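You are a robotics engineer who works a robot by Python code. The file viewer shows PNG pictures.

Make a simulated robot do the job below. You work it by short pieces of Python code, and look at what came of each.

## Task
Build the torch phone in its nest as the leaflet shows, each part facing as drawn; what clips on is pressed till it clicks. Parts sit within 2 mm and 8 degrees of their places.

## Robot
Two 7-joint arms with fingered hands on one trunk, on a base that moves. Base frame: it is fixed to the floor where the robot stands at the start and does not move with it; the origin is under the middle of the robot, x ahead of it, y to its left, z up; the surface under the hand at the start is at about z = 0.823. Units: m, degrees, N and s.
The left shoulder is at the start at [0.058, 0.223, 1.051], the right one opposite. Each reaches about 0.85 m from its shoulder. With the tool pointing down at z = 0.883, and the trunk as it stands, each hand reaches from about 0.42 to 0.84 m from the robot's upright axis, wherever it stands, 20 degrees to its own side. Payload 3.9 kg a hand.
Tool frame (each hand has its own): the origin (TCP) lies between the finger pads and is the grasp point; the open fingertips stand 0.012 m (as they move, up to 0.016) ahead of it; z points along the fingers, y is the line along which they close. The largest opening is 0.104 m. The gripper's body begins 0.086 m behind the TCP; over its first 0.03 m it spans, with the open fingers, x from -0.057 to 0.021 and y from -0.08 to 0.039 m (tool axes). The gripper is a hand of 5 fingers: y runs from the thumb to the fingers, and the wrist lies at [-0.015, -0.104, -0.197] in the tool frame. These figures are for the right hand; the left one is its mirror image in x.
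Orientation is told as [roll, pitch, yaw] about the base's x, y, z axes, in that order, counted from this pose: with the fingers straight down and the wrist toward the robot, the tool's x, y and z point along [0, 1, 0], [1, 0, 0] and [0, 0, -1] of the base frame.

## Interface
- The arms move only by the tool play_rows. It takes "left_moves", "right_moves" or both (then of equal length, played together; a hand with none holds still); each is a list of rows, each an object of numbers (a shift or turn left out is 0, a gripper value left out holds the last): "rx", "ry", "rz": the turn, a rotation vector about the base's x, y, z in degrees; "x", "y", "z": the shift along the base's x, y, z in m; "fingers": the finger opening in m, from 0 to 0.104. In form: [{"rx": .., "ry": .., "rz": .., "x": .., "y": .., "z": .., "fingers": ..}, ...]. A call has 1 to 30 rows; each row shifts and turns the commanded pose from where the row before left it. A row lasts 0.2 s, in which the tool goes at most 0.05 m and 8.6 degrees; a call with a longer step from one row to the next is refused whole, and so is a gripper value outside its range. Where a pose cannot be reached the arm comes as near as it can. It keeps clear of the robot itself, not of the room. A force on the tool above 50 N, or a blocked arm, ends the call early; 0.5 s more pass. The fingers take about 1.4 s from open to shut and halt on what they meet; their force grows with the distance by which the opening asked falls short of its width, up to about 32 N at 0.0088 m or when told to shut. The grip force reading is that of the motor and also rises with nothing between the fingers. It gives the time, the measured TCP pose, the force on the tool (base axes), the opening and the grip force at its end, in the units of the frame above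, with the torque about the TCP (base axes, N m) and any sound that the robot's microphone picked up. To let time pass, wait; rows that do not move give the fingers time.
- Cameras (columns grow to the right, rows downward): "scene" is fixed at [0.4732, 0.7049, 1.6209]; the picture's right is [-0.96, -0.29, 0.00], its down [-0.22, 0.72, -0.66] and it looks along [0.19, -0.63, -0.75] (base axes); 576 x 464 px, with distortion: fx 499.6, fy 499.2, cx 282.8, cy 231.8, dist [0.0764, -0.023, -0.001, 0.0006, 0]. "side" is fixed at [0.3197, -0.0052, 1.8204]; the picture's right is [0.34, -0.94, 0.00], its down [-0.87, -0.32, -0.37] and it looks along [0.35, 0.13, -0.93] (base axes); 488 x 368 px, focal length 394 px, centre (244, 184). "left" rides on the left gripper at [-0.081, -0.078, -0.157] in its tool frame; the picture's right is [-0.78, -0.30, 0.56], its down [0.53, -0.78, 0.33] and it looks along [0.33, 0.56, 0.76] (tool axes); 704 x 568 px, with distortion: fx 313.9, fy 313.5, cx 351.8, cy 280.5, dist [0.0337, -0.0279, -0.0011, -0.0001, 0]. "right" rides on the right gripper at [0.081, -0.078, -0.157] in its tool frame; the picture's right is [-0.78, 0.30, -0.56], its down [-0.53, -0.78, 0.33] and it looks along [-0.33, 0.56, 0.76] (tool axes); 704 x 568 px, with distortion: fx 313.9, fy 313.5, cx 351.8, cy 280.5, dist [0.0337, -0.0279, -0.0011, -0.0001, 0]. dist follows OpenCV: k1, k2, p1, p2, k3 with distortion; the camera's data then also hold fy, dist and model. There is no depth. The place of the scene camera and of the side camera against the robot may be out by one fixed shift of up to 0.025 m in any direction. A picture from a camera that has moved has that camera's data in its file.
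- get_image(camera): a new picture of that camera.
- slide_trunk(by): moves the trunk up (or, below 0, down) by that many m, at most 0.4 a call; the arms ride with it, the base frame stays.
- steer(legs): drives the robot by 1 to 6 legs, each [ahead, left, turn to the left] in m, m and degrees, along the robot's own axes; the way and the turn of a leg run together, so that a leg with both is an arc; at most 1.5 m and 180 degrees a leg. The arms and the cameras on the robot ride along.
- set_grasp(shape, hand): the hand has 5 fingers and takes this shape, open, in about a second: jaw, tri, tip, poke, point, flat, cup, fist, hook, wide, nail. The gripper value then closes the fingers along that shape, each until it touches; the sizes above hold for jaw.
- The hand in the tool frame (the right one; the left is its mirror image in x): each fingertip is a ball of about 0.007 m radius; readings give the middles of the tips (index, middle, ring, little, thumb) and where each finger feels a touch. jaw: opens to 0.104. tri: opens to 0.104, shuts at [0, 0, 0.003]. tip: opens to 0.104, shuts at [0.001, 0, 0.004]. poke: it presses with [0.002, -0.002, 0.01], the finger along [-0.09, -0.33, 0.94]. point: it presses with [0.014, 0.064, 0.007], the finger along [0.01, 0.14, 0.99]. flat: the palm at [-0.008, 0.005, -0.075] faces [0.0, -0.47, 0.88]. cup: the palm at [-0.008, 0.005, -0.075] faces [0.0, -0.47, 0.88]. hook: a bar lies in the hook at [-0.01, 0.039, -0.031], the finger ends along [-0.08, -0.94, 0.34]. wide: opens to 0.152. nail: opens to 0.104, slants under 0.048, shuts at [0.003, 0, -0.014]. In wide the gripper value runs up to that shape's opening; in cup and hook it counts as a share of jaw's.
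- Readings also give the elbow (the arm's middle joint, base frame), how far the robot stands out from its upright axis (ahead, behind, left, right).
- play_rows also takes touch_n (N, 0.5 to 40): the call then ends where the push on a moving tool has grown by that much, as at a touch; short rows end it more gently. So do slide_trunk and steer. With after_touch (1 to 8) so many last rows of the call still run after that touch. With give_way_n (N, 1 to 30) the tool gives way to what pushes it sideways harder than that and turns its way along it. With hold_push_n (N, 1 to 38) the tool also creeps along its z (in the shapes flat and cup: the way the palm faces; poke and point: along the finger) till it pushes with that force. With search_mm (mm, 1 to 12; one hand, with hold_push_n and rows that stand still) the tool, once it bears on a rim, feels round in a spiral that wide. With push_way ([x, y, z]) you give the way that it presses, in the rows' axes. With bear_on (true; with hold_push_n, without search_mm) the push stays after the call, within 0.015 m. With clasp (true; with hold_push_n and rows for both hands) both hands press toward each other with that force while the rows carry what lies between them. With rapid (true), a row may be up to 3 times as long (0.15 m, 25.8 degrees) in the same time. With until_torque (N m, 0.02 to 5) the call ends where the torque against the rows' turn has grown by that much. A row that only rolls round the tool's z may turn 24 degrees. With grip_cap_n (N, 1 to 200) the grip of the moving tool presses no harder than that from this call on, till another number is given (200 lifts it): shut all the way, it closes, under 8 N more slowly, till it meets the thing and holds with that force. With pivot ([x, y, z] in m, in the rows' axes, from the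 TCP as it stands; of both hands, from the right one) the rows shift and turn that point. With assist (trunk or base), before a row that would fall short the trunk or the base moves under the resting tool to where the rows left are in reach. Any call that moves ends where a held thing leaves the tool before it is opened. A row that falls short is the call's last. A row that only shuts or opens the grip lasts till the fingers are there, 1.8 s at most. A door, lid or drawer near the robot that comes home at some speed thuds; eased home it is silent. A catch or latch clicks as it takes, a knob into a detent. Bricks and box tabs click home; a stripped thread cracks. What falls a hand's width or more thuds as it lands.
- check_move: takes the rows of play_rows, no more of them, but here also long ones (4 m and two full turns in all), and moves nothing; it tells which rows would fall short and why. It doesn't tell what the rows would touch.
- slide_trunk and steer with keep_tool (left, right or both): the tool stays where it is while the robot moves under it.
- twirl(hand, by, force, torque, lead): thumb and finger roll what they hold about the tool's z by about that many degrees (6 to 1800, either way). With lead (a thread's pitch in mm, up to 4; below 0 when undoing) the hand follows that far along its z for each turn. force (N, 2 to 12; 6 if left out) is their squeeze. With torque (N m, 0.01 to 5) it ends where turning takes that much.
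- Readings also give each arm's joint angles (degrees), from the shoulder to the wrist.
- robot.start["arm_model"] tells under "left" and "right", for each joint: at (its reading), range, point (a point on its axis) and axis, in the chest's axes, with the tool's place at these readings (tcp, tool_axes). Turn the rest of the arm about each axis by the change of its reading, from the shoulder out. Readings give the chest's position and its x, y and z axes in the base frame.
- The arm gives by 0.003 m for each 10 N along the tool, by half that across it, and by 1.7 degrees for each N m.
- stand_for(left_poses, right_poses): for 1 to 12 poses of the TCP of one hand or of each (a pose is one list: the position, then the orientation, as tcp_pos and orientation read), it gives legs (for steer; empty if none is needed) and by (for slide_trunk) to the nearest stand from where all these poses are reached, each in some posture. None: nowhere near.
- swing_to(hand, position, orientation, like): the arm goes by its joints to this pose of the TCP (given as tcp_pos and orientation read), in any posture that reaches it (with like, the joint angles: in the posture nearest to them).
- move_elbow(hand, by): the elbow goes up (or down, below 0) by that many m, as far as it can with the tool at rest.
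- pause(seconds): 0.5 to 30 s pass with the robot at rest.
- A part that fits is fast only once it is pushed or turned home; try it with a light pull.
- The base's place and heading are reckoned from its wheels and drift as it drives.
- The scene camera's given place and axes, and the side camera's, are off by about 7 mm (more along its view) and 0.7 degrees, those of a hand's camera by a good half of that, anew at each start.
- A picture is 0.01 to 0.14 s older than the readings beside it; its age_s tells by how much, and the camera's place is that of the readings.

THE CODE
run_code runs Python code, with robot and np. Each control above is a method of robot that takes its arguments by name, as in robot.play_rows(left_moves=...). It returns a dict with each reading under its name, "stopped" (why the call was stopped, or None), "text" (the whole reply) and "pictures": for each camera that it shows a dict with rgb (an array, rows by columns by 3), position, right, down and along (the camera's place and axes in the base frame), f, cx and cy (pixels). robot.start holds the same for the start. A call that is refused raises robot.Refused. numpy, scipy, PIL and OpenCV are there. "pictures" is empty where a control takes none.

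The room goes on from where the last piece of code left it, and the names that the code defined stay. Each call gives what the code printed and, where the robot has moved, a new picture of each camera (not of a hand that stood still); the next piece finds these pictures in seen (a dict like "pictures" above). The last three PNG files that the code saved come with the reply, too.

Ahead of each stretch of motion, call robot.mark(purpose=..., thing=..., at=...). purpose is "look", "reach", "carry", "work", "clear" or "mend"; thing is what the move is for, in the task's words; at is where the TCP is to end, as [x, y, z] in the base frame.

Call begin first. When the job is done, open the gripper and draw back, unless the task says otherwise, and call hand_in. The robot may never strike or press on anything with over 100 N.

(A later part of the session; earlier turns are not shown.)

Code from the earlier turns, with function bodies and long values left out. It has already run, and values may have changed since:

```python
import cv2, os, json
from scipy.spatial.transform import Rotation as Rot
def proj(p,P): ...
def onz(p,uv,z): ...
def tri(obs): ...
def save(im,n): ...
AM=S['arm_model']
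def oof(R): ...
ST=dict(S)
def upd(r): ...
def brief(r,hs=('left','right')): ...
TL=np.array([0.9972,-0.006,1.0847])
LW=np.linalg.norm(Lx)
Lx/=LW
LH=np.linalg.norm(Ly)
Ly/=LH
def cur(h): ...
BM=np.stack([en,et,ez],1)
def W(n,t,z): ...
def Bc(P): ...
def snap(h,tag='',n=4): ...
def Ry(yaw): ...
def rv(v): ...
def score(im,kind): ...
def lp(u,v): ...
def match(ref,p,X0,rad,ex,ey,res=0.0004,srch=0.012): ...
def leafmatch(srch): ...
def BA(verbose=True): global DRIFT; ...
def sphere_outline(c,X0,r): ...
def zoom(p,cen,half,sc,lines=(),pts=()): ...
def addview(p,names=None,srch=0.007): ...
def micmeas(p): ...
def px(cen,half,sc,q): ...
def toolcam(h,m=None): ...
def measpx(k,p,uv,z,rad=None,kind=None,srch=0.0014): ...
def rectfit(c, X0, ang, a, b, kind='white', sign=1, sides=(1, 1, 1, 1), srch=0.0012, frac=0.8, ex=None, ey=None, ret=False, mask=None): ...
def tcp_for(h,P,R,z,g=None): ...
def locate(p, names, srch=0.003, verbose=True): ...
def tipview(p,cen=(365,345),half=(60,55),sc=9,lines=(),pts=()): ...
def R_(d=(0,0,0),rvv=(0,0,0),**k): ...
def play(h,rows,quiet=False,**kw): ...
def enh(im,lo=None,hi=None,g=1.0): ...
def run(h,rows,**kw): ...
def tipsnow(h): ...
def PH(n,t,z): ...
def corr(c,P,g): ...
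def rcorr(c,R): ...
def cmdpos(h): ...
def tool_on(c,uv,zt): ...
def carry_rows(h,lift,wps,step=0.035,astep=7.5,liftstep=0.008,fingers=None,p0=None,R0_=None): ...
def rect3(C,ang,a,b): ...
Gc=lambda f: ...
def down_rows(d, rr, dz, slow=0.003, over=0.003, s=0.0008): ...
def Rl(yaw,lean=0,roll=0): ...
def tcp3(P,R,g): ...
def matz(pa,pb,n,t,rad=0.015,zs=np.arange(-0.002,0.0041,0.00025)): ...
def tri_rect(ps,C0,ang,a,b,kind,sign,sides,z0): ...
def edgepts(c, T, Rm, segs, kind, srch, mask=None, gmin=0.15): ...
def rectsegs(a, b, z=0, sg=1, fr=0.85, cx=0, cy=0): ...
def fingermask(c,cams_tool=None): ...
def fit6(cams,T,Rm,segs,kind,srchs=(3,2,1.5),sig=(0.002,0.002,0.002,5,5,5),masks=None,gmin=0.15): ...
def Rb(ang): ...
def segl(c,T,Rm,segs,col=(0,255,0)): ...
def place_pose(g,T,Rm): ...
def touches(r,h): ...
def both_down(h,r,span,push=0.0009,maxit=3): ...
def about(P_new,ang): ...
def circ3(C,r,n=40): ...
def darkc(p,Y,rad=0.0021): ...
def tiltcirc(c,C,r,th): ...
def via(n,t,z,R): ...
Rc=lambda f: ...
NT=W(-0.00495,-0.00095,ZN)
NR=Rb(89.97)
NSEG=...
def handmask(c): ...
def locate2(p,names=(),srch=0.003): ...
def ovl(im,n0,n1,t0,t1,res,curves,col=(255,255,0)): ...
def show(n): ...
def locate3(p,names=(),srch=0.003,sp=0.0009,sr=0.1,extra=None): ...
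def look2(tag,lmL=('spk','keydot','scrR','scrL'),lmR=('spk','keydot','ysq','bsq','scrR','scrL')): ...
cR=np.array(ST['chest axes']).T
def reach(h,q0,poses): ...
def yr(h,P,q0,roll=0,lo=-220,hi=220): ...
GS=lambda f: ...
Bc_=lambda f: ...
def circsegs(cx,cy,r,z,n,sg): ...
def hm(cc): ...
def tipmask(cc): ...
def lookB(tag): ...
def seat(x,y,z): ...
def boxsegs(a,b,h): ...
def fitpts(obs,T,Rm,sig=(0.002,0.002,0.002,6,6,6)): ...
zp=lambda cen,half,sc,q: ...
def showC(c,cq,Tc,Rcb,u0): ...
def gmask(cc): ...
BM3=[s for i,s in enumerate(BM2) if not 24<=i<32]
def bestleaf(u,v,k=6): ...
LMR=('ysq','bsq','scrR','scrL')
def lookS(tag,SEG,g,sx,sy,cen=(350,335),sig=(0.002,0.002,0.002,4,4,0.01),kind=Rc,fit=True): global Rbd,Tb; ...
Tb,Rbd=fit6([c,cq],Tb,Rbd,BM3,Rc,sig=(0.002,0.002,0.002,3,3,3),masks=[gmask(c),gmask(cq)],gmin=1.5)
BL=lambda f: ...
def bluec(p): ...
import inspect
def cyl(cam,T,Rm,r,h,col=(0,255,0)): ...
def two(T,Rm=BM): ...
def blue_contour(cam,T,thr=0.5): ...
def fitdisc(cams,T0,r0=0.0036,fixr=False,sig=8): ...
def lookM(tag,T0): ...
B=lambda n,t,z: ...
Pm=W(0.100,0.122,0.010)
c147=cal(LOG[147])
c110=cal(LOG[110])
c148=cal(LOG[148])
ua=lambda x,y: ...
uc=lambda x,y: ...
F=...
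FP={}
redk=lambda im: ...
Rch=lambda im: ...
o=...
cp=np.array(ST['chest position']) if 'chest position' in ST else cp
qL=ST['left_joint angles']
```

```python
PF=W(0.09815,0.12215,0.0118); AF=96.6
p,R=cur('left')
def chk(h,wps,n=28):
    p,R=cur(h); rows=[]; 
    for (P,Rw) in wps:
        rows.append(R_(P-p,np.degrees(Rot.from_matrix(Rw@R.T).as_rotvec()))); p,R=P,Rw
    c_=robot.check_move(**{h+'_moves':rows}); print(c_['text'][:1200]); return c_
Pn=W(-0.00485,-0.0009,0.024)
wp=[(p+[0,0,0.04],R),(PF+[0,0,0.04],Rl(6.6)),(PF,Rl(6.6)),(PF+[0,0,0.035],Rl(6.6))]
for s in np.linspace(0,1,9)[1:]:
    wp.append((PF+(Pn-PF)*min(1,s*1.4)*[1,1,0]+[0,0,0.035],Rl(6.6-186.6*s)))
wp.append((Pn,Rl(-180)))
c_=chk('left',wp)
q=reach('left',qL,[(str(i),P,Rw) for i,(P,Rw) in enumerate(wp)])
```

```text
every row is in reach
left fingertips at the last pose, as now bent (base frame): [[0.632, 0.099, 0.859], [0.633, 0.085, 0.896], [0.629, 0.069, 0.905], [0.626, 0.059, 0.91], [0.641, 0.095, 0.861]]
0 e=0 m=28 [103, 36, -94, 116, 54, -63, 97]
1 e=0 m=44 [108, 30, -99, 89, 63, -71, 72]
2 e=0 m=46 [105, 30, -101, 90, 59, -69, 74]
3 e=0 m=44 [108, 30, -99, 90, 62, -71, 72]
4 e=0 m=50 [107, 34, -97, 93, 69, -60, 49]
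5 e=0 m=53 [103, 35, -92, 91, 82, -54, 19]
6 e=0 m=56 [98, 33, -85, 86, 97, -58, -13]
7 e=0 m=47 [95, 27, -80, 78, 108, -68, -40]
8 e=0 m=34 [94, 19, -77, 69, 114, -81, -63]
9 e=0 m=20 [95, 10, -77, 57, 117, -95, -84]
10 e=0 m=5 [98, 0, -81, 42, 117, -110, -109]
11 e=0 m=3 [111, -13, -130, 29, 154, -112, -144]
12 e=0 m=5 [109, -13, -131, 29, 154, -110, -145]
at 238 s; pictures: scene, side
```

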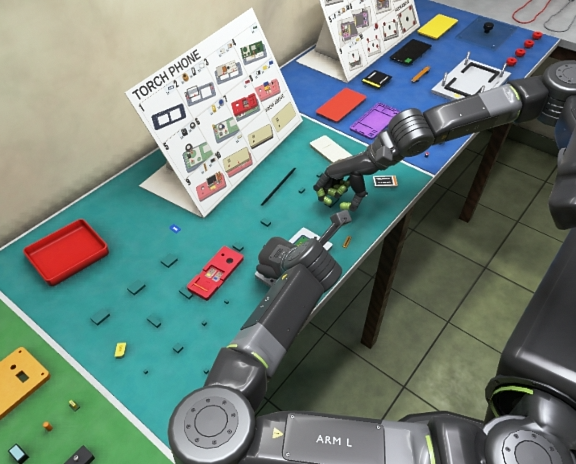

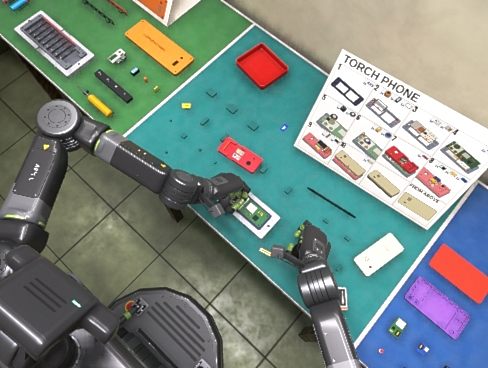

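```python
for y_,l_ in ((-190,0),(-200,0),(-180,4),(-180,-4)):
    print(y_,l_,end=' '); chk('left',wp[:-1]+[(Pn-[0,0,0.008],Rl(y_,l_))])
print('leaflet bottom', [(Bc(TL+Lx*u+Ly*v)*1000).round(0) for u in (0,LW) for v in (0,LH)])
uF=BM@np.array([np.cos(np.radians(AF)),np.sin(np.radians(AF)),0])   # toward the bay end
PG=PF-uF*0.005
hov=PG+[0,0,0.034]
robot.mark(purpose='reach',thing='mid-frame',at=[float(v) for v in PG])
rows=carry_rows('left',0.016,[(hov+BM@np.array([-0.03,-0.03,0.004]),Rl(5,0,-6)),(hov,Rl(6.6,0,0))],step=0.035,liftstep=0.008)
r=run('left',rows)
r=upd(robot.set_grasp(shape='tri',hand='left')); brief(r,('left',)); print(np.array(ST['left_fingertips'])*1000)
p=snap('left','f1',n=4); q=snap('right','f1r',n=6); c=locate3(p,['scrL','ysq','bsq']); cq=locate3(q,LMR)
save(enh(zoom(cq,proj(cq,W(-0.005,0.025,0.017)),(60,45),10),g=0.7),'a.png')
```

```text
-190 0 every row is in reach
left fingertips at the last pose, as now bent (base frame): [[0.633, 0.1, 0.851], [0.632, 0.085, 0.888], [0.625, 0.07, 0.897], [0.62, 0.06, 0.902], [0.641, 0.093, 0.853]]
-200 0 every row is in reach
left fingertips at the last pose, as now bent (base frame): [[0.634, 0.099, 0.851], [0.63, 0.085, 0.888], [0.621, 0.072, 0.897], [0.614, 0.063, 0.902], [0.64, 0.092, 0.853]]
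-180 4 left hand would fall short: row 13 (row 13: joint 6 at its end (1 is at the shoulder); short by 0.014 m and 2.0 degrees; the last pose is in reach with the trunk moved by -0.15 m; with assist the robot looks for a place from which the rows are in reach)
left fingertips at the last pose, as now bent (base frame): [[0.633, 0.099, 0.851], [0.637, 0.083, 0.887], [0.633, 0.068, 0.896], [0.63, 0.057, 0.901], [0.642, 0.094, 0.852]]
-180 -4 every row is in reach
left fingertips at the last pose, as now bent (base frame): [[0.631, 0.1, 0.85], [0.63, 0.086, 0.888], [0.625, 0.071, 0.897], [0.622, 0.06, 0.902], [0.64, 0.095, 0.853]]
leaflet bottom [array([370.,  45., 262.]), array([225.,  30.,  -2.]), array([ 417., -372.,  260.]), array([ 271., -387.,   -4.])]
t=239.7 stopped=None
 left p=[0.7752, 0.1662, 0.8668] o=[0.2, 0.3, -15.7] F=[0.4, -0.4, 0.9] T=[0.03, 0.03, -0.01] gap=0.0 gf=2.5 q=[108.6, 29.2, -99.8, 89.3, 62.6, -71.2, 72.7]
 left joints allow a turn about the tool's z of: [120.0, -100.0]
 bench [ 99.1 119.2  43.8] tips [[-3.6, 4.0, -13.3], [-2.7, -6.9, -14.8]]
t=240.6 stopped=None
 left p=[0.775, 0.1658, 0.8668] o=[0.2, 0.2, -15.7] F=[0.4, 0.3, -0.9] T=[0.01, 0.0, 0.04] gap=0.0948 gf=0.1 q=[108.6, 29.2, -99.8, 89.3, 62.5, -71.2, 72.8]
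[[ -8.3  55.8   4.3]
 [  9.3  56.5   4.2]
 [ 25.   -7.4 -56.2]
 [ 36.4  -8.7 -63. ]
 [ -0.6 -55.7   3.3]]
locate3 ['scrL', 'ysq', 'bsq'] 154 [-0.64 -0.69 -0.19  0.01 -0.14 -0.13] sd [0.05 0.1  0.19] lm res [ 0.1 -0.4 -0.  -0.1 -0.1 -0.1] tcp [ 98.93 118.07  44.31]
locate3 ['ysq', 'scrR', 'scrL'] 315 [ 1.25  0.76  0.51  0.14  0.2  -0.04] sd [0.1  0.06 0.25] lm res [0.2 0.1 0.3 0.3 0.2 0.4] tcp [  -0.33 -146.66   35.85]
at 241 s; pictures: scene, left, side, a.png
```

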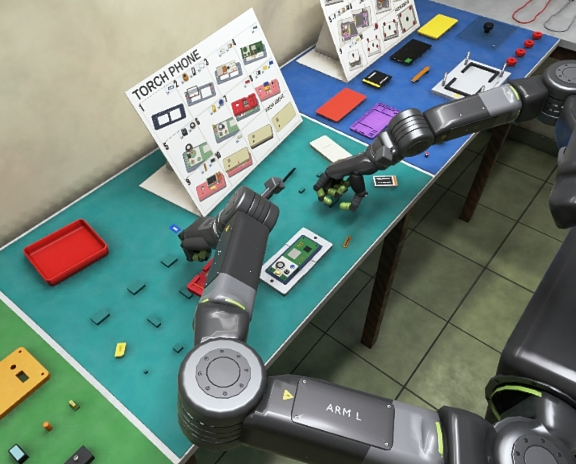

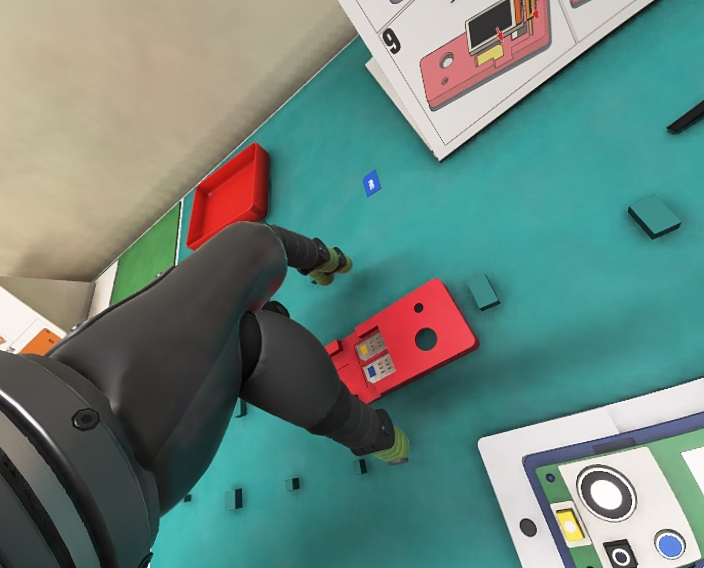

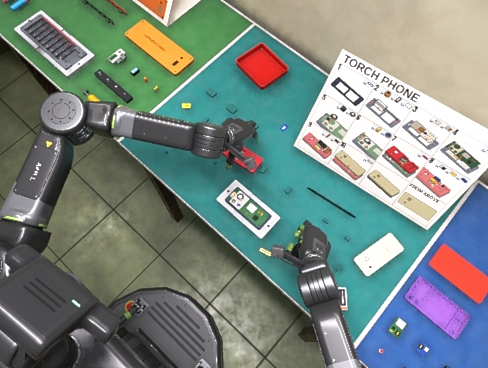

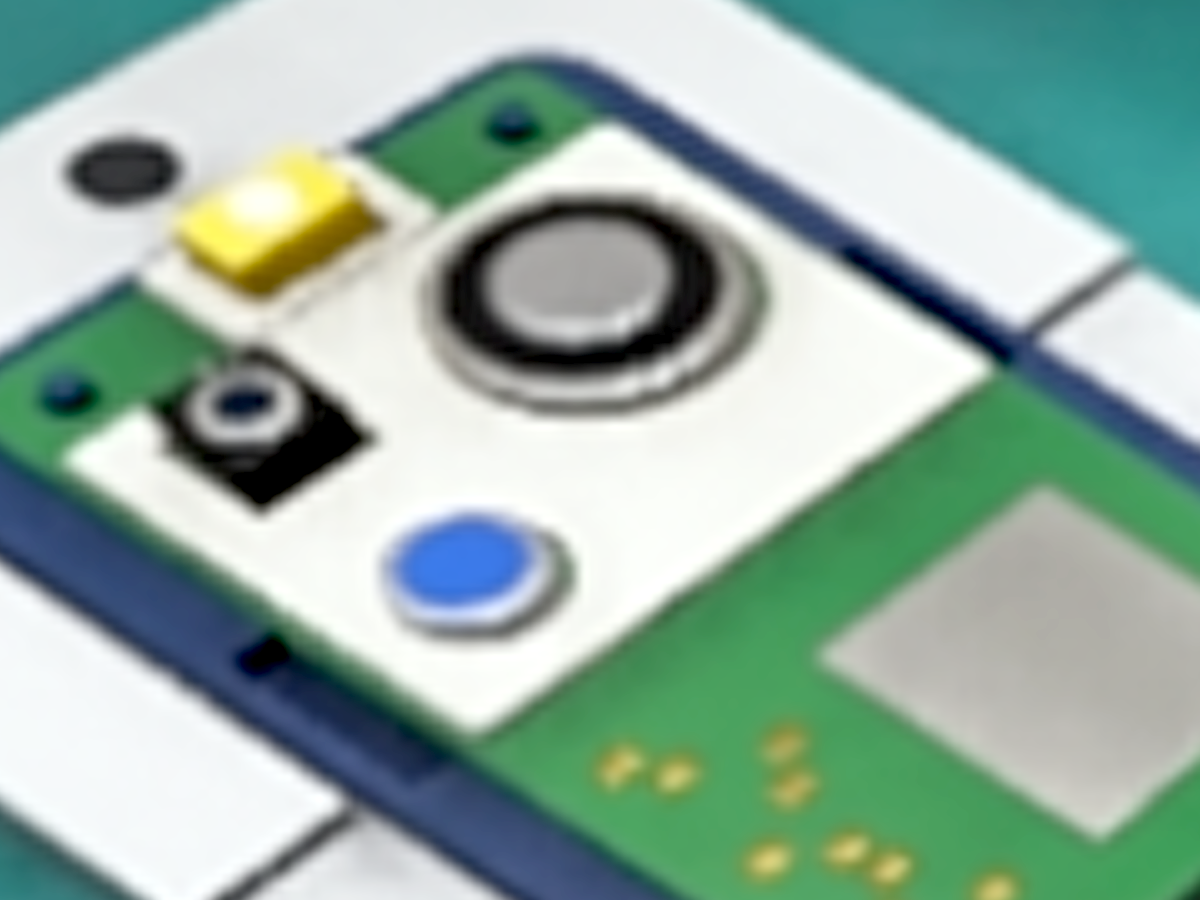

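```python
Tb,Rbd=fit6([c,cq],Tb,Rbd,BM3,Rc,sig=(0.002,0.002,0.0005,0.3,0.3,3),masks=[gmask(c),gmask(cq)],gmin=1.5)
S_=Tb+Rbd@np.array([22,12.5,1.6])*1e-3; print(Bc(S_)*1000)
Td,Rd,rd=fitdisc([c,cq],W(-0.0173,0.0218,0.0194),r0=0.00355,sig=30)
# frame model, body x toward the holes end, origin at the centre of the top face
RF=Rb(AF-180); TF=PF.copy()
for k,v in FP.items(): print(k,(RF.T@(v-TF)*1000).round(1))
hx,hy=0.0616,0.0256
def sg_(a,b,s=-1,z=0): return (np.array([a[0],a[1],z])*1e-3,np.array([b[0],b[1],z])*1e-3,s)
FS=[sg_((61.6,-20),(61.6,20)),sg_((56,25.6),(-8,25.6)),sg_((-30,25.6),(-56,25.6)),sg_((-61.6,20),(-61.6,-20)),sg_((-56,-25.6),(-30,-25.6)),sg_((-8,-25.6),(56,-25.6))]
hb=RF.T@(FP['big']-TF); hs=RF.T@(FP['small']-TF)
FS2=FS+circsegs(0.035,-0.0085,0.0072,0,12,-1)+circsegs(0.040,0.0125,0.0033,0,8,-1)
T1,R1=fit6([c,cq,c147],TF,RF,FS2,Rch,sig=(0.002,0.002,0.001,0.5,0.5,3),masks=[gmask(c),gmask(cq),gmask(c147)],gmin=1.5)
T2,R2=fit6([c],TF,RF,FS2,Rch,sig=(0.002,0.002,0.0001,0.1,0.1,3),masks=[gmask(c)],gmin=1.5)
save(np.hstack([enh(zoom(c,(410,340),(85,70),6,segl(c,T1,R1,FS2)),g=0.8),enh(zoom(c,(615,510),(85,70),6),g=0.9)]),'a.png')
```

```text
fit [-4.73 -0.18 15.33] rot(n,t,z) [-0.4  0.2 90. ] pts [[63, 1, 64, 52, 8, 5, 2, 6, 6, 7, 8, 8, 7, 6, 5, 7, 5, 3, 5, 5, 6, 6, 5, 5, 19, 0, 0, 8], [29, 28, 36, 25, 3, 2, 3, 3, 4, 4, 3, 2, 2, 3, 4, 3, 2, 2, 3, 3, 2, 2, 3, 3, 16, 19, 16, 18]] med 0.27 sd [0.07 0.03 0.1  0.2  0.41 0.13]
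[-17.2445  21.823   16.7769]
disc [-17.49  22.16  18.85] tilt about n,t [-1.8 -0.3] r 3.73 [187, 95] rms 0.16
small [40.  12.5  0. ]
big [35.1 -8.6  0.1]
bayFR [ 7.6 16.9  0.1]
nFRo [-10.   25.4  -0.4]
nFRi [-10.2  18.1  -1.1]
nNRo [ -9.6 -25.4  -0.5]
nNRob [ -9.9 -25.7  -5.2]
nNLo [-28.  -25.1  -1.5]
nNLob [-27.9 -25.8  -5.7]
nFLo [-27.9  25.1  -0.3]
nFLi [-27.8  17.9  -1. ]
nFLib [-28.   18.1  -5.8]
antFL [-58.9  17.4  -0.4]
sd [-42.8   6.   -6. ]
ysq [-12.2   9.8  -6.9]
bsq [-11.8  -7.7  -6.5]
 fit [ 98.07 122.16  11.83] rot(n,t,z) [ -0.    0.1 -83.4] pts [[41, 58, 8, 0, 0, 66, 2, 2, 2, 2, 2, 2, 2, 2, 2, 2, 2, 2, 2, 2, 2, 2, 2, 2, 2, 2], [23, 44, 17, 8, 0, 48, 2, 2, 2, 2, 2, 2, 2, 2, 2, 2, 2, 2, 2, 2, 2, 2, 2, 2, 2, 2], [34, 56, 23, 31, 26, 64, 2, 2, 2, 2, 2, 2, 2, 2, 2, 2, 2, 2, 2, 2, 2, 2, 2, 2, 2, 2]] med 0.12 sd [0.07 0.04 0.08 0.08 0.12 0.08]
 fit [ 98.54 122.4   10.63] rot(n,t,z) [ -0.   -0.  -83.5] pts [[40, 57, 9, 0, 0, 66, 2, 2, 2, 2, 2, 2, 2, 2, 2, 2, 2, 2, 2, 2, 2, 2, 2, 2, 2, 2]] med 0.08 sd [0.17 0.1  0.46 0.19 0.26 0.12]
at 241 s; pictures: none, as the robot has not moved
```

```python
TF,RF=T1,R1
PG=TF+RF[:,0]*0.005
d=PG+[0,0,0.012]-c['tpos']; rr=rcorr(c,Rl(6.6,0,0)); print(BM.T@d*1000,rr)
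rows=[R_(d*s,rr*s,fingers=0.064) for s in (0.2,0.35,0.3,0.15)]
r=play('left',rows); print(np.array(ST['left_fingertips'])*1000)
p=snap('left','f2',n=3); c=locate3(p,['scrL','ysq','bsq'])
print([(RF.T@(c['tpos']+c['tR']@np.array(t)-TF)*1000).round(1) for t in ST['left_fingertips']])
save(enh(zoom(c,(380,350),(120,110),4.5,segl(c,TF,RF,FS2)),g=0.8),'a.png')
```

```text
[ -0.276   -0.8723 -20.4838] [-0.2718  0.0505 -0.086 ]
t=242.1 stopped=None
 left p=[0.7738, 0.1654, 0.845] o=[0.2, 0.2, -15.7] F=[-0.4, 0.0, -0.9] T=[0.04, -0.01, 0.0] gap=0.0635 gf=0.0 q=[107.6, 28.8, -101.7, 89.4, 61.0, -69.3, 74.6]
 left joints allow a turn about the tool's z of: [120.0, -100.0]
 bench [ 98.1 117.9  22. ] tips [[-8.6, 38.7, 4.4], [-0.4, -38.0, 2.8]]
[[ -8.6  38.7   4.4]
 [  8.2  40.4   3.8]
 [ 25.4  -6.7 -55.8]
 [ 36.4  -8.7 -63. ]
 [ -0.4 -38.    2.8]]
locate3 ['scrL', 'ysq', 'bsq'] 159 [ 0.69 -0.76 -0.03 -0.   -0.16 -0.17] sd [0.04 0.09 0.17] lm res [ 0.3 -0.5 -0.  -0.1 -0.  -0.2] tcp [ 99.31 116.84  23.21]
[array([14. , 39.3,  7. ]), array([-2.8, 41. ,  7.6]), array([-19.8,  -6.1,  67.2]), array([-30.8,  -8.1,  74.5]), array([  5.8, -37.4,   8.6])]
at 242 s; pictures: scene, left, side, a.png
```

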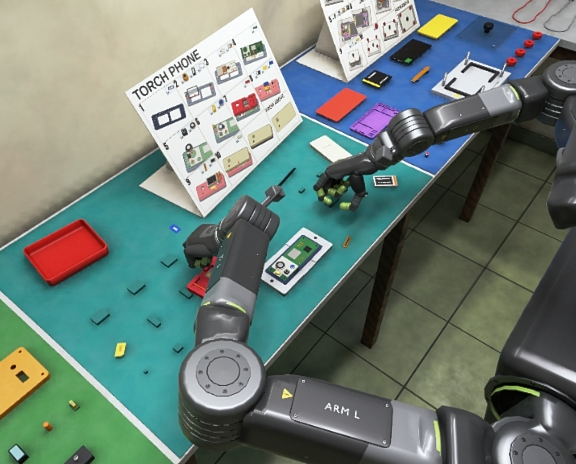

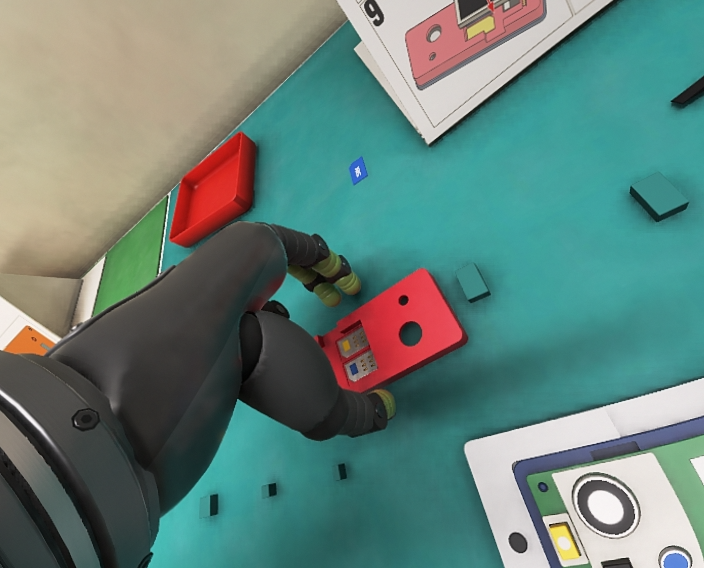

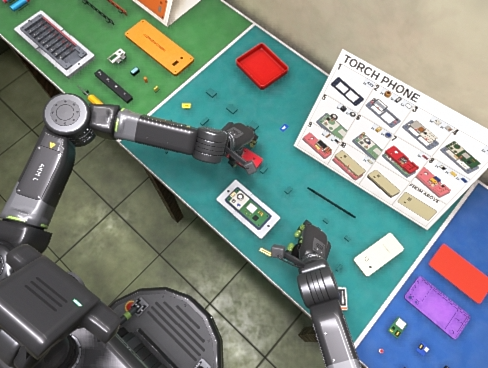

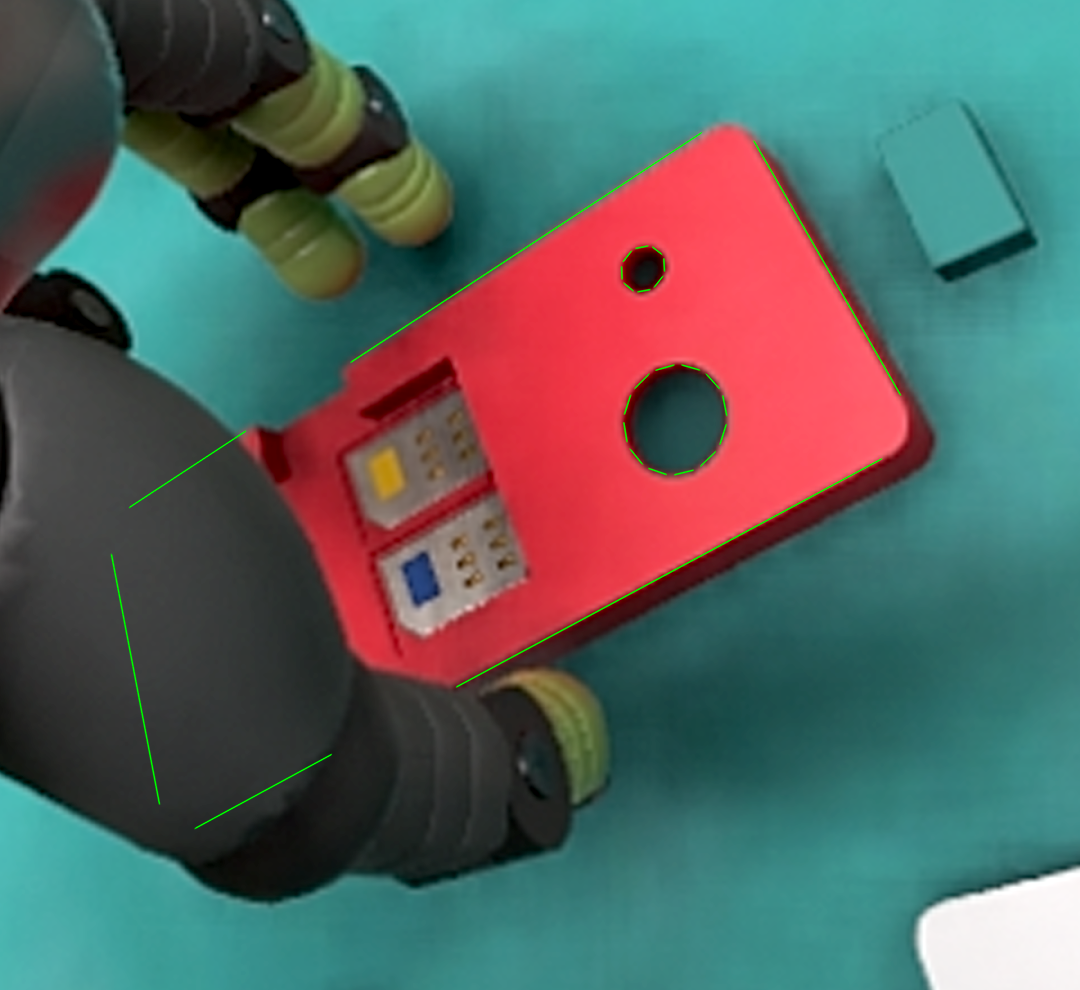

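```python
d=RF@np.array([-0.0005,-0.0012,-0.0106])
rows=[R_([d[0]*0.7,d[1]*0.7,d[2]*0.45]),R_([d[0]*0.3,d[1]*0.3,d[2]*0.37]),R_([0,0,d[2]*0.18]),R_(),R_(fingers=0.030),R_()]
r=play('left',rows,grip_cap_n=12); print(np.array(ST['left_fingertips'])*1000)
p=snap('left','f3',n=3); c=locate3(p,['scrL']); q=snap('right','f3r',n=4); cq=locate3(q,['scrL','scrR'])
T1,R1=fit6([c,cq],TF,RF,FS2,Rch,sig=(0.002,0.002,0.001,1,1,3),masks=[gmask(c),gmask(cq)],gmin=1.5)
print([(R1.T@(c['tpos']+c['tR']@np.array(t)-T1)*1000).round(1) for t in ST['left_fingertips']])
print([(R1.T@(c['tpos']+c['tR']@np.array(t)-T1)*1000).round(1) for t in touches(r,'left') if t is not None and len(t)])
save(np.hstack([enh(zoom(c,(385,335),(100,90),4.5,segl(c,T1,R1,FS2)),g=0.8),enh(zoom(cq,proj(cq,T1),(100,90),4.5,segl(cq,T1,R1,FS2)),g=0.8)]),'a.png')
```

```text
t=244.6 stopped=None
 left p=[0.7733, 0.1643, 0.8353] o=[0.2, 0.2, -15.7] F=[0.9, 0.0, -0.6] T=[0.01, 0.0, 0.02] gap=0.0448 gf=11.6 q=[106.4, 28.7, -102.0, 89.5, 59.8, -68.8, 75.4]
 left_touch: [[-0.0083, 0.0236, 0.0036], [0.0074, 0.0241, 0.0046], -, -, [0.0007, -0.0271, 0.0036]] | left joints allow a turn about the tool's z of: [120.0, -100.0]
 bench [ 98.1 116.7  12.3] tips [[-7.6, 28.7, 4.1], [-0.2, -32.5, 3.0]]
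[[ -7.6  28.7   4.1]
 [  8.   29.4   4.4]
 [ 25.4  -6.6 -61.2]
 [ 36.6  -6.7 -67.9]
 [ -0.2 -32.5   3. ]]
locate3 [] 163 [-0.37  0.   -0.05  0.    0.   -0.01] sd [0.13 0.28 0.85] lm res [] tcp [ 98.32 116.31  13.17]
locate3 ['scrL', 'scrR'] 315 [1.42 0.74 0.1  0.17 0.04 0.02] sd [0.11 0.06 0.28] lm res [0.3 0.4 0.3 0.3] tcp [  -0.23 -146.59   35.44]
 fit [ 96.39 122.19  12.29] rot(n,t,z) [ -0.1  -0.  -83.5] pts [[45, 50, 0, 0, 0, 56, 2, 2, 2, 3, 3, 3, 2, 2, 2, 3, 3, 3, 2, 2, 2, 2, 2, 2, 2, 2], [23, 22, 17, 10, 16, 30, 2, 2, 2, 2, 2, 2, 2, 2, 2, 2, 2, 2, 2, 2, 2, 2, 2, 2, 2, 2]] med 0.14 sd [0.12 0.07 0.11 0.12 0.2  0.14]
[array([13.5, 30. , -3.3]), array([-2.1, 30.6, -3.5]), array([-19. ,  -5.4,  62.2]), array([-30.2,  -5.6,  69. ]), array([  6.4, -31.2,  -2.1])]
[array([14.2, 24.9, -2.8]), array([-1.5, 25.3, -3.7]), array([  5.5, -25.9,  -2.7])]
at 245 s; pictures: scene, left, side, a.png
```

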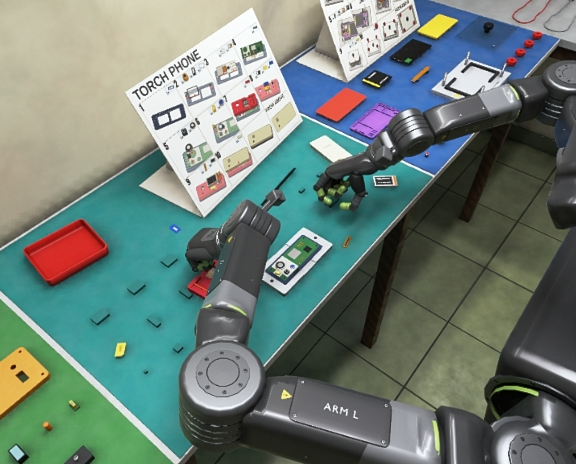

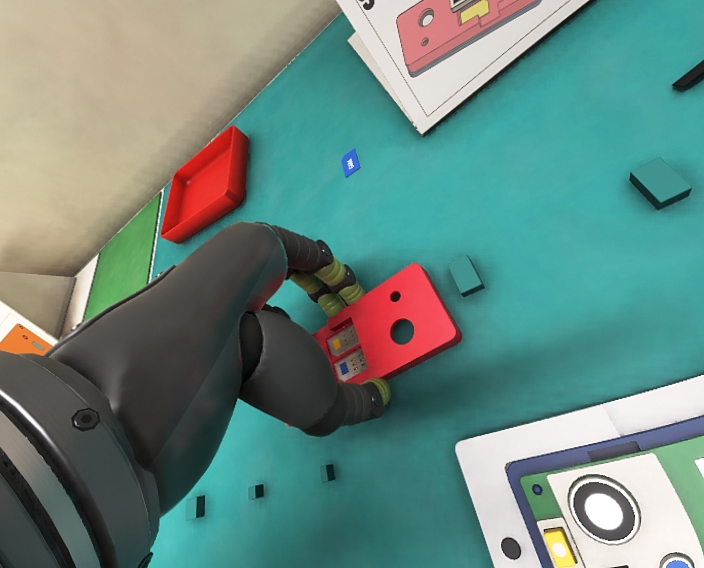

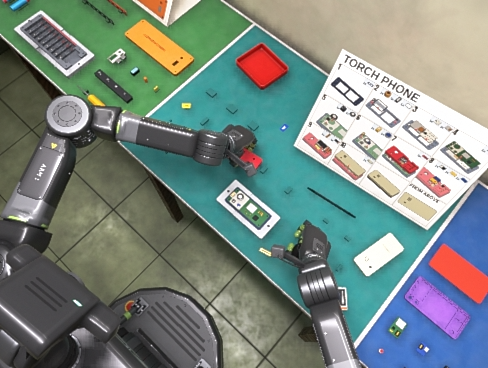

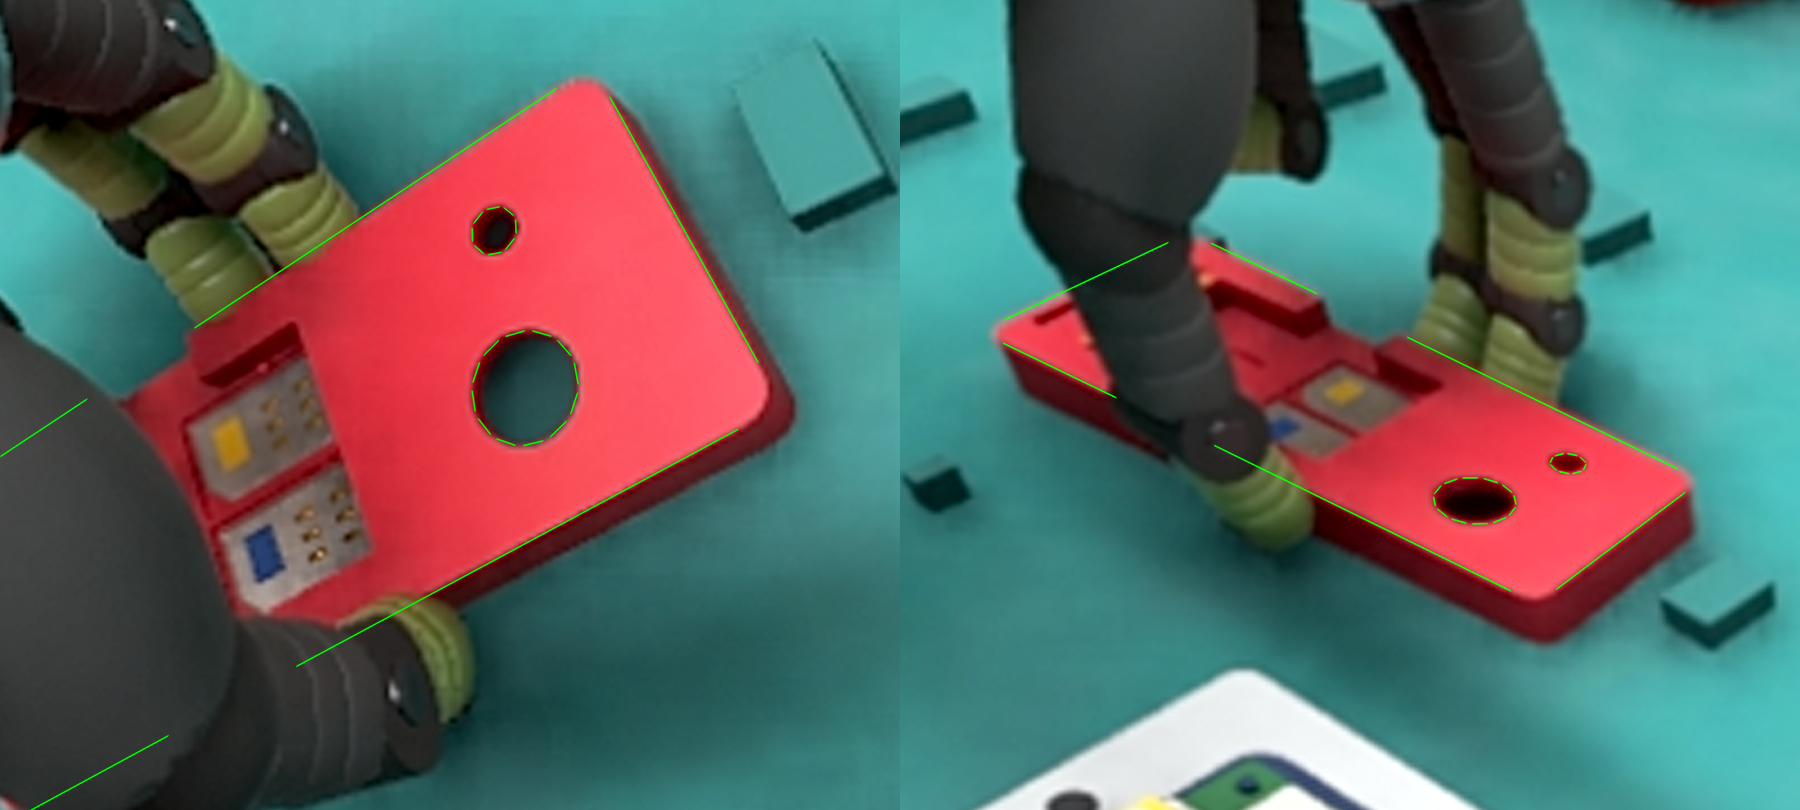

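```python
gF=(c['tR'].T@(T1-c['tpos']),c['tR'].T@R1)
PHC=W(-0.00485,-0.0009,0.0)
robot.mark(purpose='carry',thing='mid-frame',at=[float(v) for v in W(-0.007,0.005,0.025)])
r=play('left',[R_([0,0,z]) for z in (0.003,0.006,0.008,0.008,0.004)])
p=snap('left','f4',n=3); c=locate3(p,['scrL']); q=snap('right','f4r',n=4); cq=locate3(q,['scrL','scrR'])
Tn=c['tpos']+c['tR']@gF[0]; Rn=c['tR']@gF[1]; print(Bc(Tn)*1000)
T1,R1=fit6([c,cq],Tn,Rn,FS2,Rch,sig=(0.002,0.002,0.002,3,3,3),masks=[gmask(c),gmask(cq)],gmin=1.5)
gF2=(c['tR'].T@(T1-c['tpos']),c['tR'].T@R1); print((gF2[0]-gF[0])*1000,np.degrees(Rot.from_matrix(gF2[1]@gF[1].T).as_rotvec()))
save(np.hstack([enh(zoom(c,(385,335),(100,90),4.5,segl(c,T1,R1,FS2)),g=0.8),enh(zoom(cq,proj(cq,T1),(100,90),4.5,segl(cq,T1,R1,FS2)),g=0.8)]),'a.png')
```

```text
t=246.0 stopped=None
 left p=[0.7735, 0.1637, 0.8641] o=[0.2, 0.2, -15.7] F=[-0.1, 0.5, 0.4] T=[0.0, 0.0, -0.03] gap=0.0445 gf=12.0 q=[108.6, 28.9, -100.0, 89.3, 62.4, -71.0, 73.2]
 left_touch: [[-0.008, 0.0242, 0.0045], [0.008, 0.0241, 0.0046], -, -, [-0.0003, -0.0271, 0.0028]] | left joints allow a turn about the tool's z of: [120.0, -100.0]
 bench [ 98.5 116.2  41.1] tips [[-7.6, 28.7, 4.1], [-0.2, -32.5, 3.0]]
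locate3 ['scrL'] 154 [-0.03  0.22 -1.17  0.01 -0.04 -0.01] sd [0.07 0.19 0.39] lm res [ 0.3 -0.2] tcp [ 98.81 116.74  39.98]
locate3 ['scrL', 'scrR'] 315 [1.35 0.75 0.18 0.18 0.04 0.01] sd [0.11 0.06 0.28] lm res [0.2 0.4 0.2 0.3] tcp [  -0.22 -146.67   35.42]
[ 96.875  122.6216  39.0939]
 fit [ 96.81 122.24  40.51] rot(n,t,z) [  0.2   0.3 -83.7] pts [[45, 32, 0, 0, 0, 57, 2, 2, 2, 3, 3, 3, 2, 2, 3, 3, 3, 3, 2, 2, 2, 2, 2, 2, 2, 2], [25, 22, 18, 11, 17, 33, 2, 2, 2, 2, 2, 2, 2, 2, 2, 2, 2, 2, 2, 2, 2, 2, 2, 2, 2, 2]] med 0.21 sd [0.11 0.08 0.11 0.11 0.24 0.14]
[-0.3687 -0.1171 -1.4159] [-0.1867  0.376   0.1955]
at 246 s; pictures: scene, left, side, a.png
```

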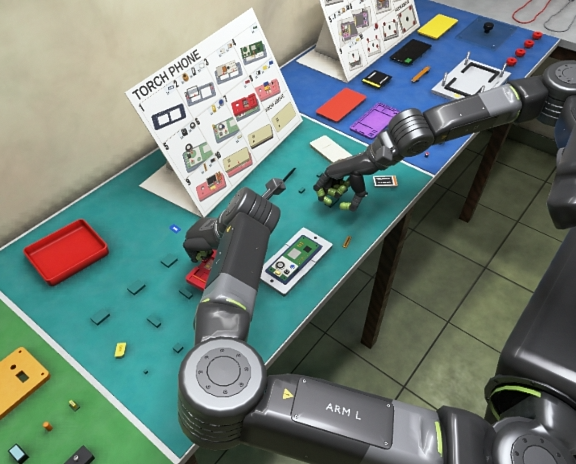

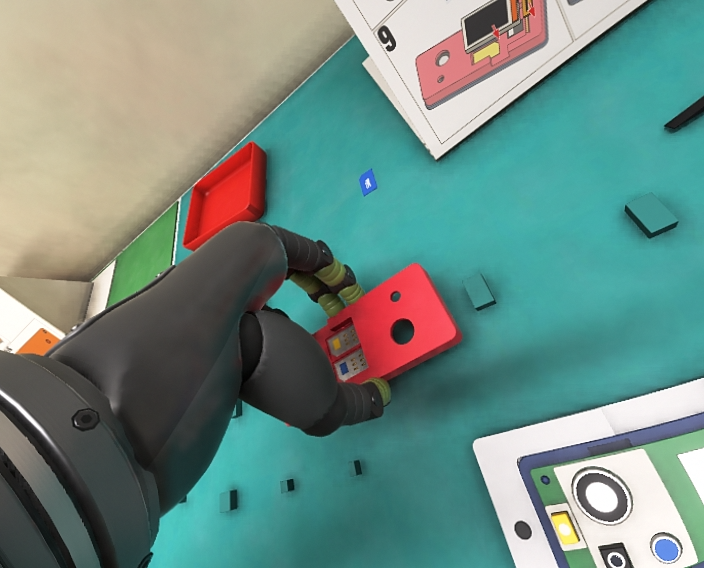

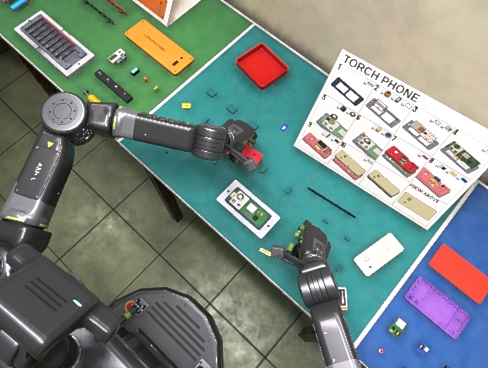

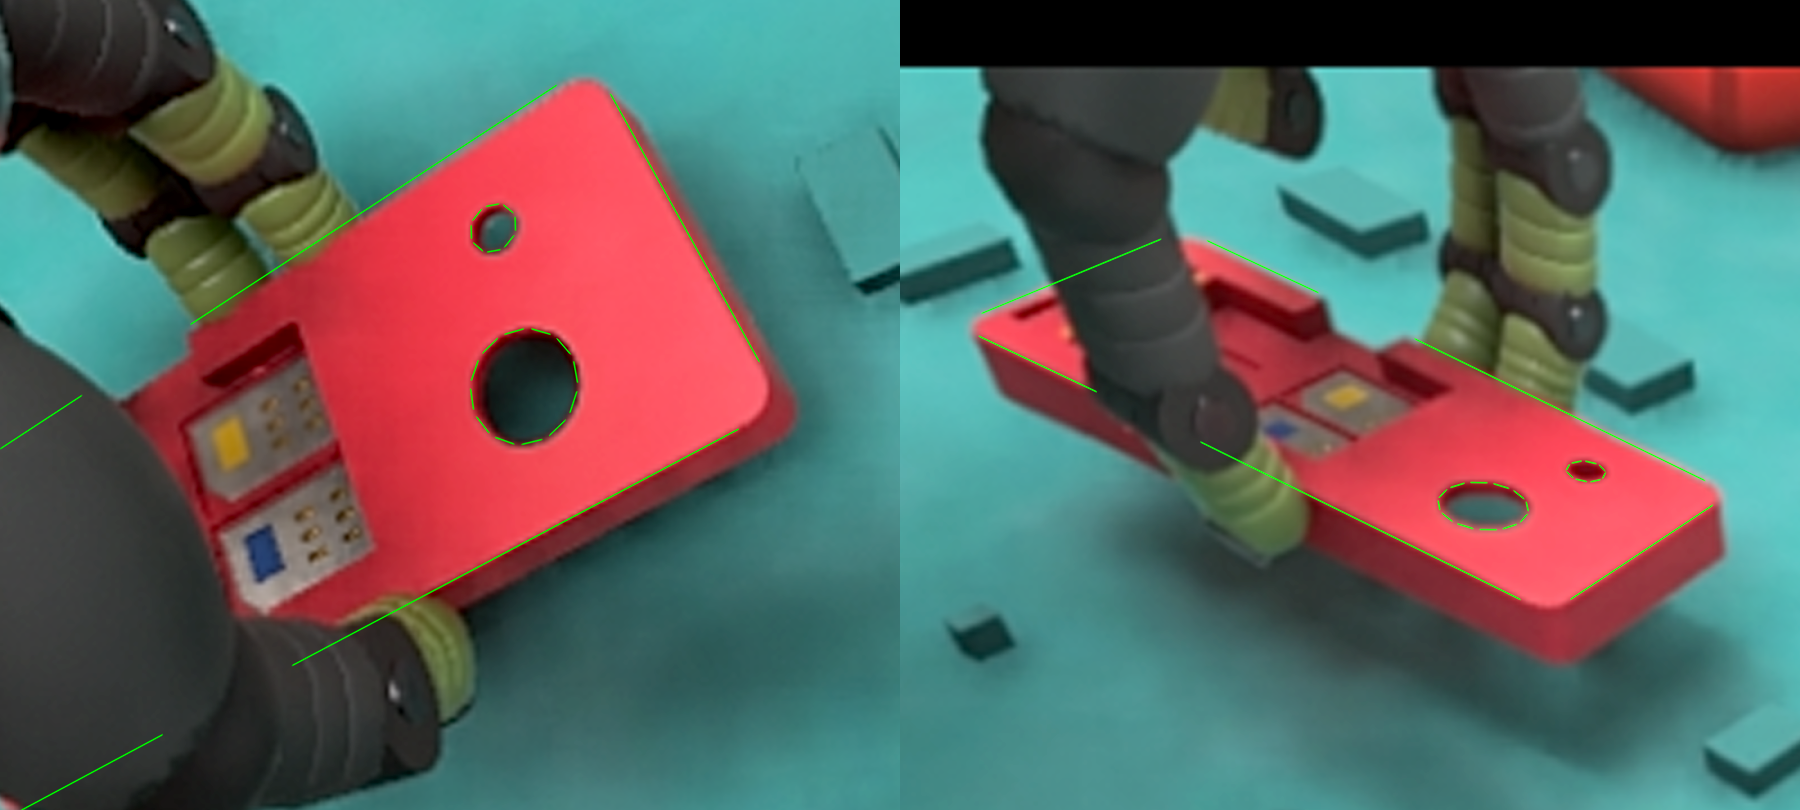

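```python
gF=((gF[0]+gF2[0])/2,rv(Rot.from_matrix(gF2[1]@gF[1].T).as_rotvec()*0.3)@gF[1])
RFt=Rb(89.97); TFh=PHC+[0,0,0.0395]
pE,RE=place_pose(gF,TFh,RFt); print(Bc(pE)*1000,oof(RE))
p0,R0_=cur('left'); N=29
w=np.ones(N); w[[0,-1]]=0.35; w[[1,-2]]=0.7; u=np.r_[0,np.cumsum(w)]/w.sum()
tot=np.degrees(Rot.from_matrix(RE@R0_.T).as_rotvec()); print(tot)
ang=np.degrees(np.arctan2(*(RE@R0_.T)[[1,0],0])); ang=ang-360 if ang>0 else ang; print(ang)
resid=Rot.from_matrix(RE@(rv([0,0,np.radians(ang)])@R0_).T).as_rotvec(); print(np.degrees(resid))
sm=lambda x: (lambda y: y*y*(3-2*y))(np.clip(x,0,1))
Ps=[p0+(pE-p0)*[sm(s/0.72),sm(s/0.72),s]+[0,0,0.008*np.sin(np.pi*s)] for s in u]
Rs=[rv(resid*s**3)@rv([0,0,np.radians(ang*s)])@R0_ for s in u]
rows=[R_(Ps[i+1]-Ps[i],np.degrees(Rot.from_matrix(Rs[i+1]@Rs[i].T).as_rotvec())) for i in range(N)]
print(max(abs(x['rz']) for x in rows))
r=run('left',rows)
if r: print([l for l in r['text'].split('\n') if 'chest' in l or 'trunk' in l or 'elbow' in l])
```

```text
[-6.1659  4.9745 39.685 ] [  0.1684   0.1239 157.8689]
[  0.0937  -0.0827 173.5689]
-186.43100303960819
[ 0.0579  0.0586 -0.    ]
6.879373624937682
t=253.1 stopped=None
 left p=[0.633, 0.1018, 0.8633] o=[-0.2, -0.4, 157.9] F=[-0.2, -0.6, 0.1] T=[-0.01, -0.02, -0.03] gap=0.0442 gf=12.2 q=[105.2, -7.1, -104.6, 33.3, 130.4, -114.9, -136.3]
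 left_touch: [[-0.0088, 0.025, 0.0039], [0.009, 0.0245, 0.0046], -, -, [-0.0012, -0.0276, 0.003]] | left joints allow a turn about the tool's z of: [30.0, -130.0]
 bench [-7.6  5.3 40.3] tips [[-8.8, 29.1, 3.3], [-1.4, -31.8, 3.5]]
['left_elbow: [0.561, 0.3041, 1.0743]', 'right_elbow: [0.1995, -0.2517, 1.0745]', 'trunk travel left (down, up): [-0.174, 0.218]', 'chest position: [0.1652, 0.2849, 1.056]', 'chest axes: [[0.915, -0.3653, -0.1711], [0.3711, 0.9286, 0.0016], [0.1583, -0.065, 0.9853]]']
at 253 s; pictures: scene, left, side
```

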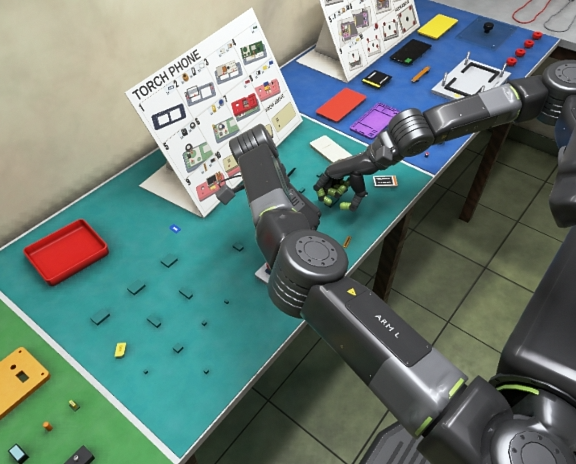

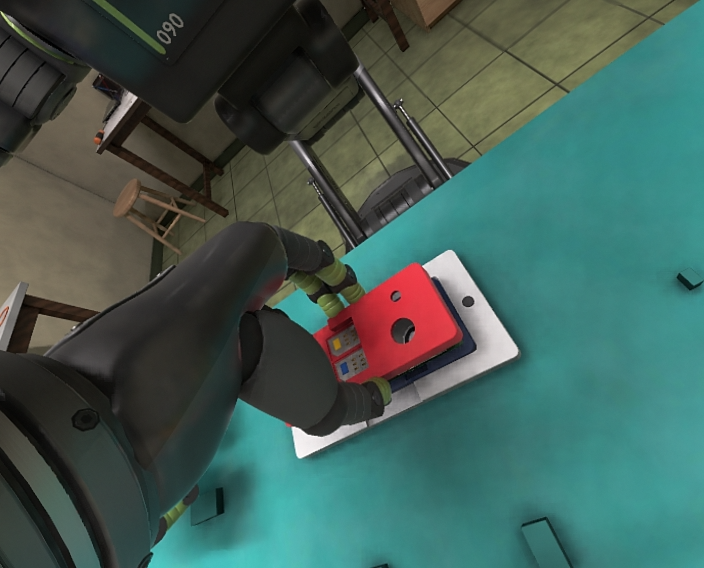

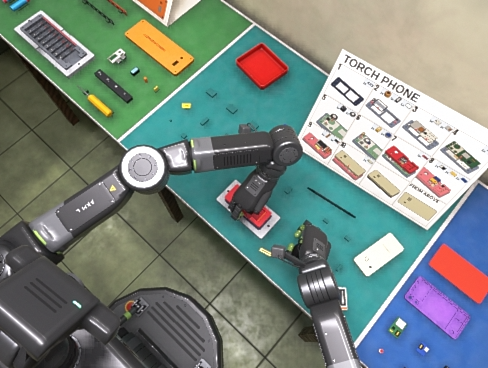

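```python
def redmask(c_):
    f=c_['rgb'].astype(int); m=((f[...,0]-f[...,1])>45)&((f[...,0]-f[...,2])>35)
    return cv2.dilate(m.astype(np.uint8),np.ones((7,7),np.uint8))>0
_hm0=handmask
def locate4(p,names=(),**k):
    global handmask
    handmask=lambda c_: _hm0(c_)|redmask(c_)|gmask(c_)
    try: return locate3(p,names,**k)
    finally: handmask=_hm0
RG=lambda im: im[...,0]-im[...,1]
SHS=rectsegs(0.063,0.027,0,1,1.0); TSH=PHC+[0,0,0.0121]
def lookF(tag,g,segs=FS2,kind=Rch):
    p=snap('left',tag,n=4); c=locate4(p,['scrL']); q=snap('right',tag+'r',n=5); cq=locate4(q,['scrR'])
    Tn=c['tpos']+c['tR']@g[0]; Rn=c['tR']@g[1]; print('rigid',(Bc(Tn)*1000).round(2),Rot.from_matrix(BM.T@Rn).as_euler('xyz',degrees=True).round(2))
    T1,R1=fit6([c,cq],Tn,Rn,segs,kind,sig=(0.002,0.002,0.002,3,3,3),masks=[gmask(c),gmask(cq)],gmin=1.5)
    save(np.hstack([enh(zoom(c,(410,350),(120,110),4,segl(c,T1,R1,segs)+segl(c,TSH,RFt,SHS,(255,255,0))+segl(c,NT,NR,NSEG,(255,0,255))),g=0.8),enh(zoom(cq,proj(cq,PHC+[0,0,0.02]),(140,110),4,segl(cq,T1,R1,segs)+segl(cq,TSH,RFt,SHS,(255,255,0))+segl(cq,NT,NR,NSEG,(255,0,255))),g=0.8)]),'a.png')
    return c,cq,T1,R1
c,cq,T1,R1=lookF('f5',gF,kind=RG)
```

```text
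locate3 [] 152 [ 0.12 -0.58 -0.29  0.01 -0.   -0.03] sd [0.08 0.06 0.26] lm res [] tcp [-6.95  5.39 40.23]
locate3 ['scrR'] 140 [ 1.29  0.73  0.32 -0.    0.   -0.02] sd [0.17 0.09 0.32] lm res [0.4 0.3] tcp [  -0.25 -146.85   35.56]
rigid [-5.64 -0.48 39.99] [ 0.55 -0.41 89.99]
 fit [-5.82 -0.26 38.72] rot(n,t,z) [ 0.2  0.2 90.7] pts [[44, 43, 0, 0, 0, 53, 2, 2, 2, 3, 3, 3, 2, 2, 3, 3, 3, 3, 2, 2, 2, 2, 2, 2, 2, 2], [9, 7, 29, 42, 25, 3, 0, 0, 0, 0, 0, 0, 0, 0, 0, 0, 0, 0, 2, 2, 2, 2, 2, 2, 2, 2]] med 0.07 sd [0.05 0.04 0.08 0.11 0.19 0.06]
at 253 s; pictures: none, as the robot has not moved
```

View /tmp/a.png

```text
The path /tmp/a.png does not exist. Please provide a valid path.
```

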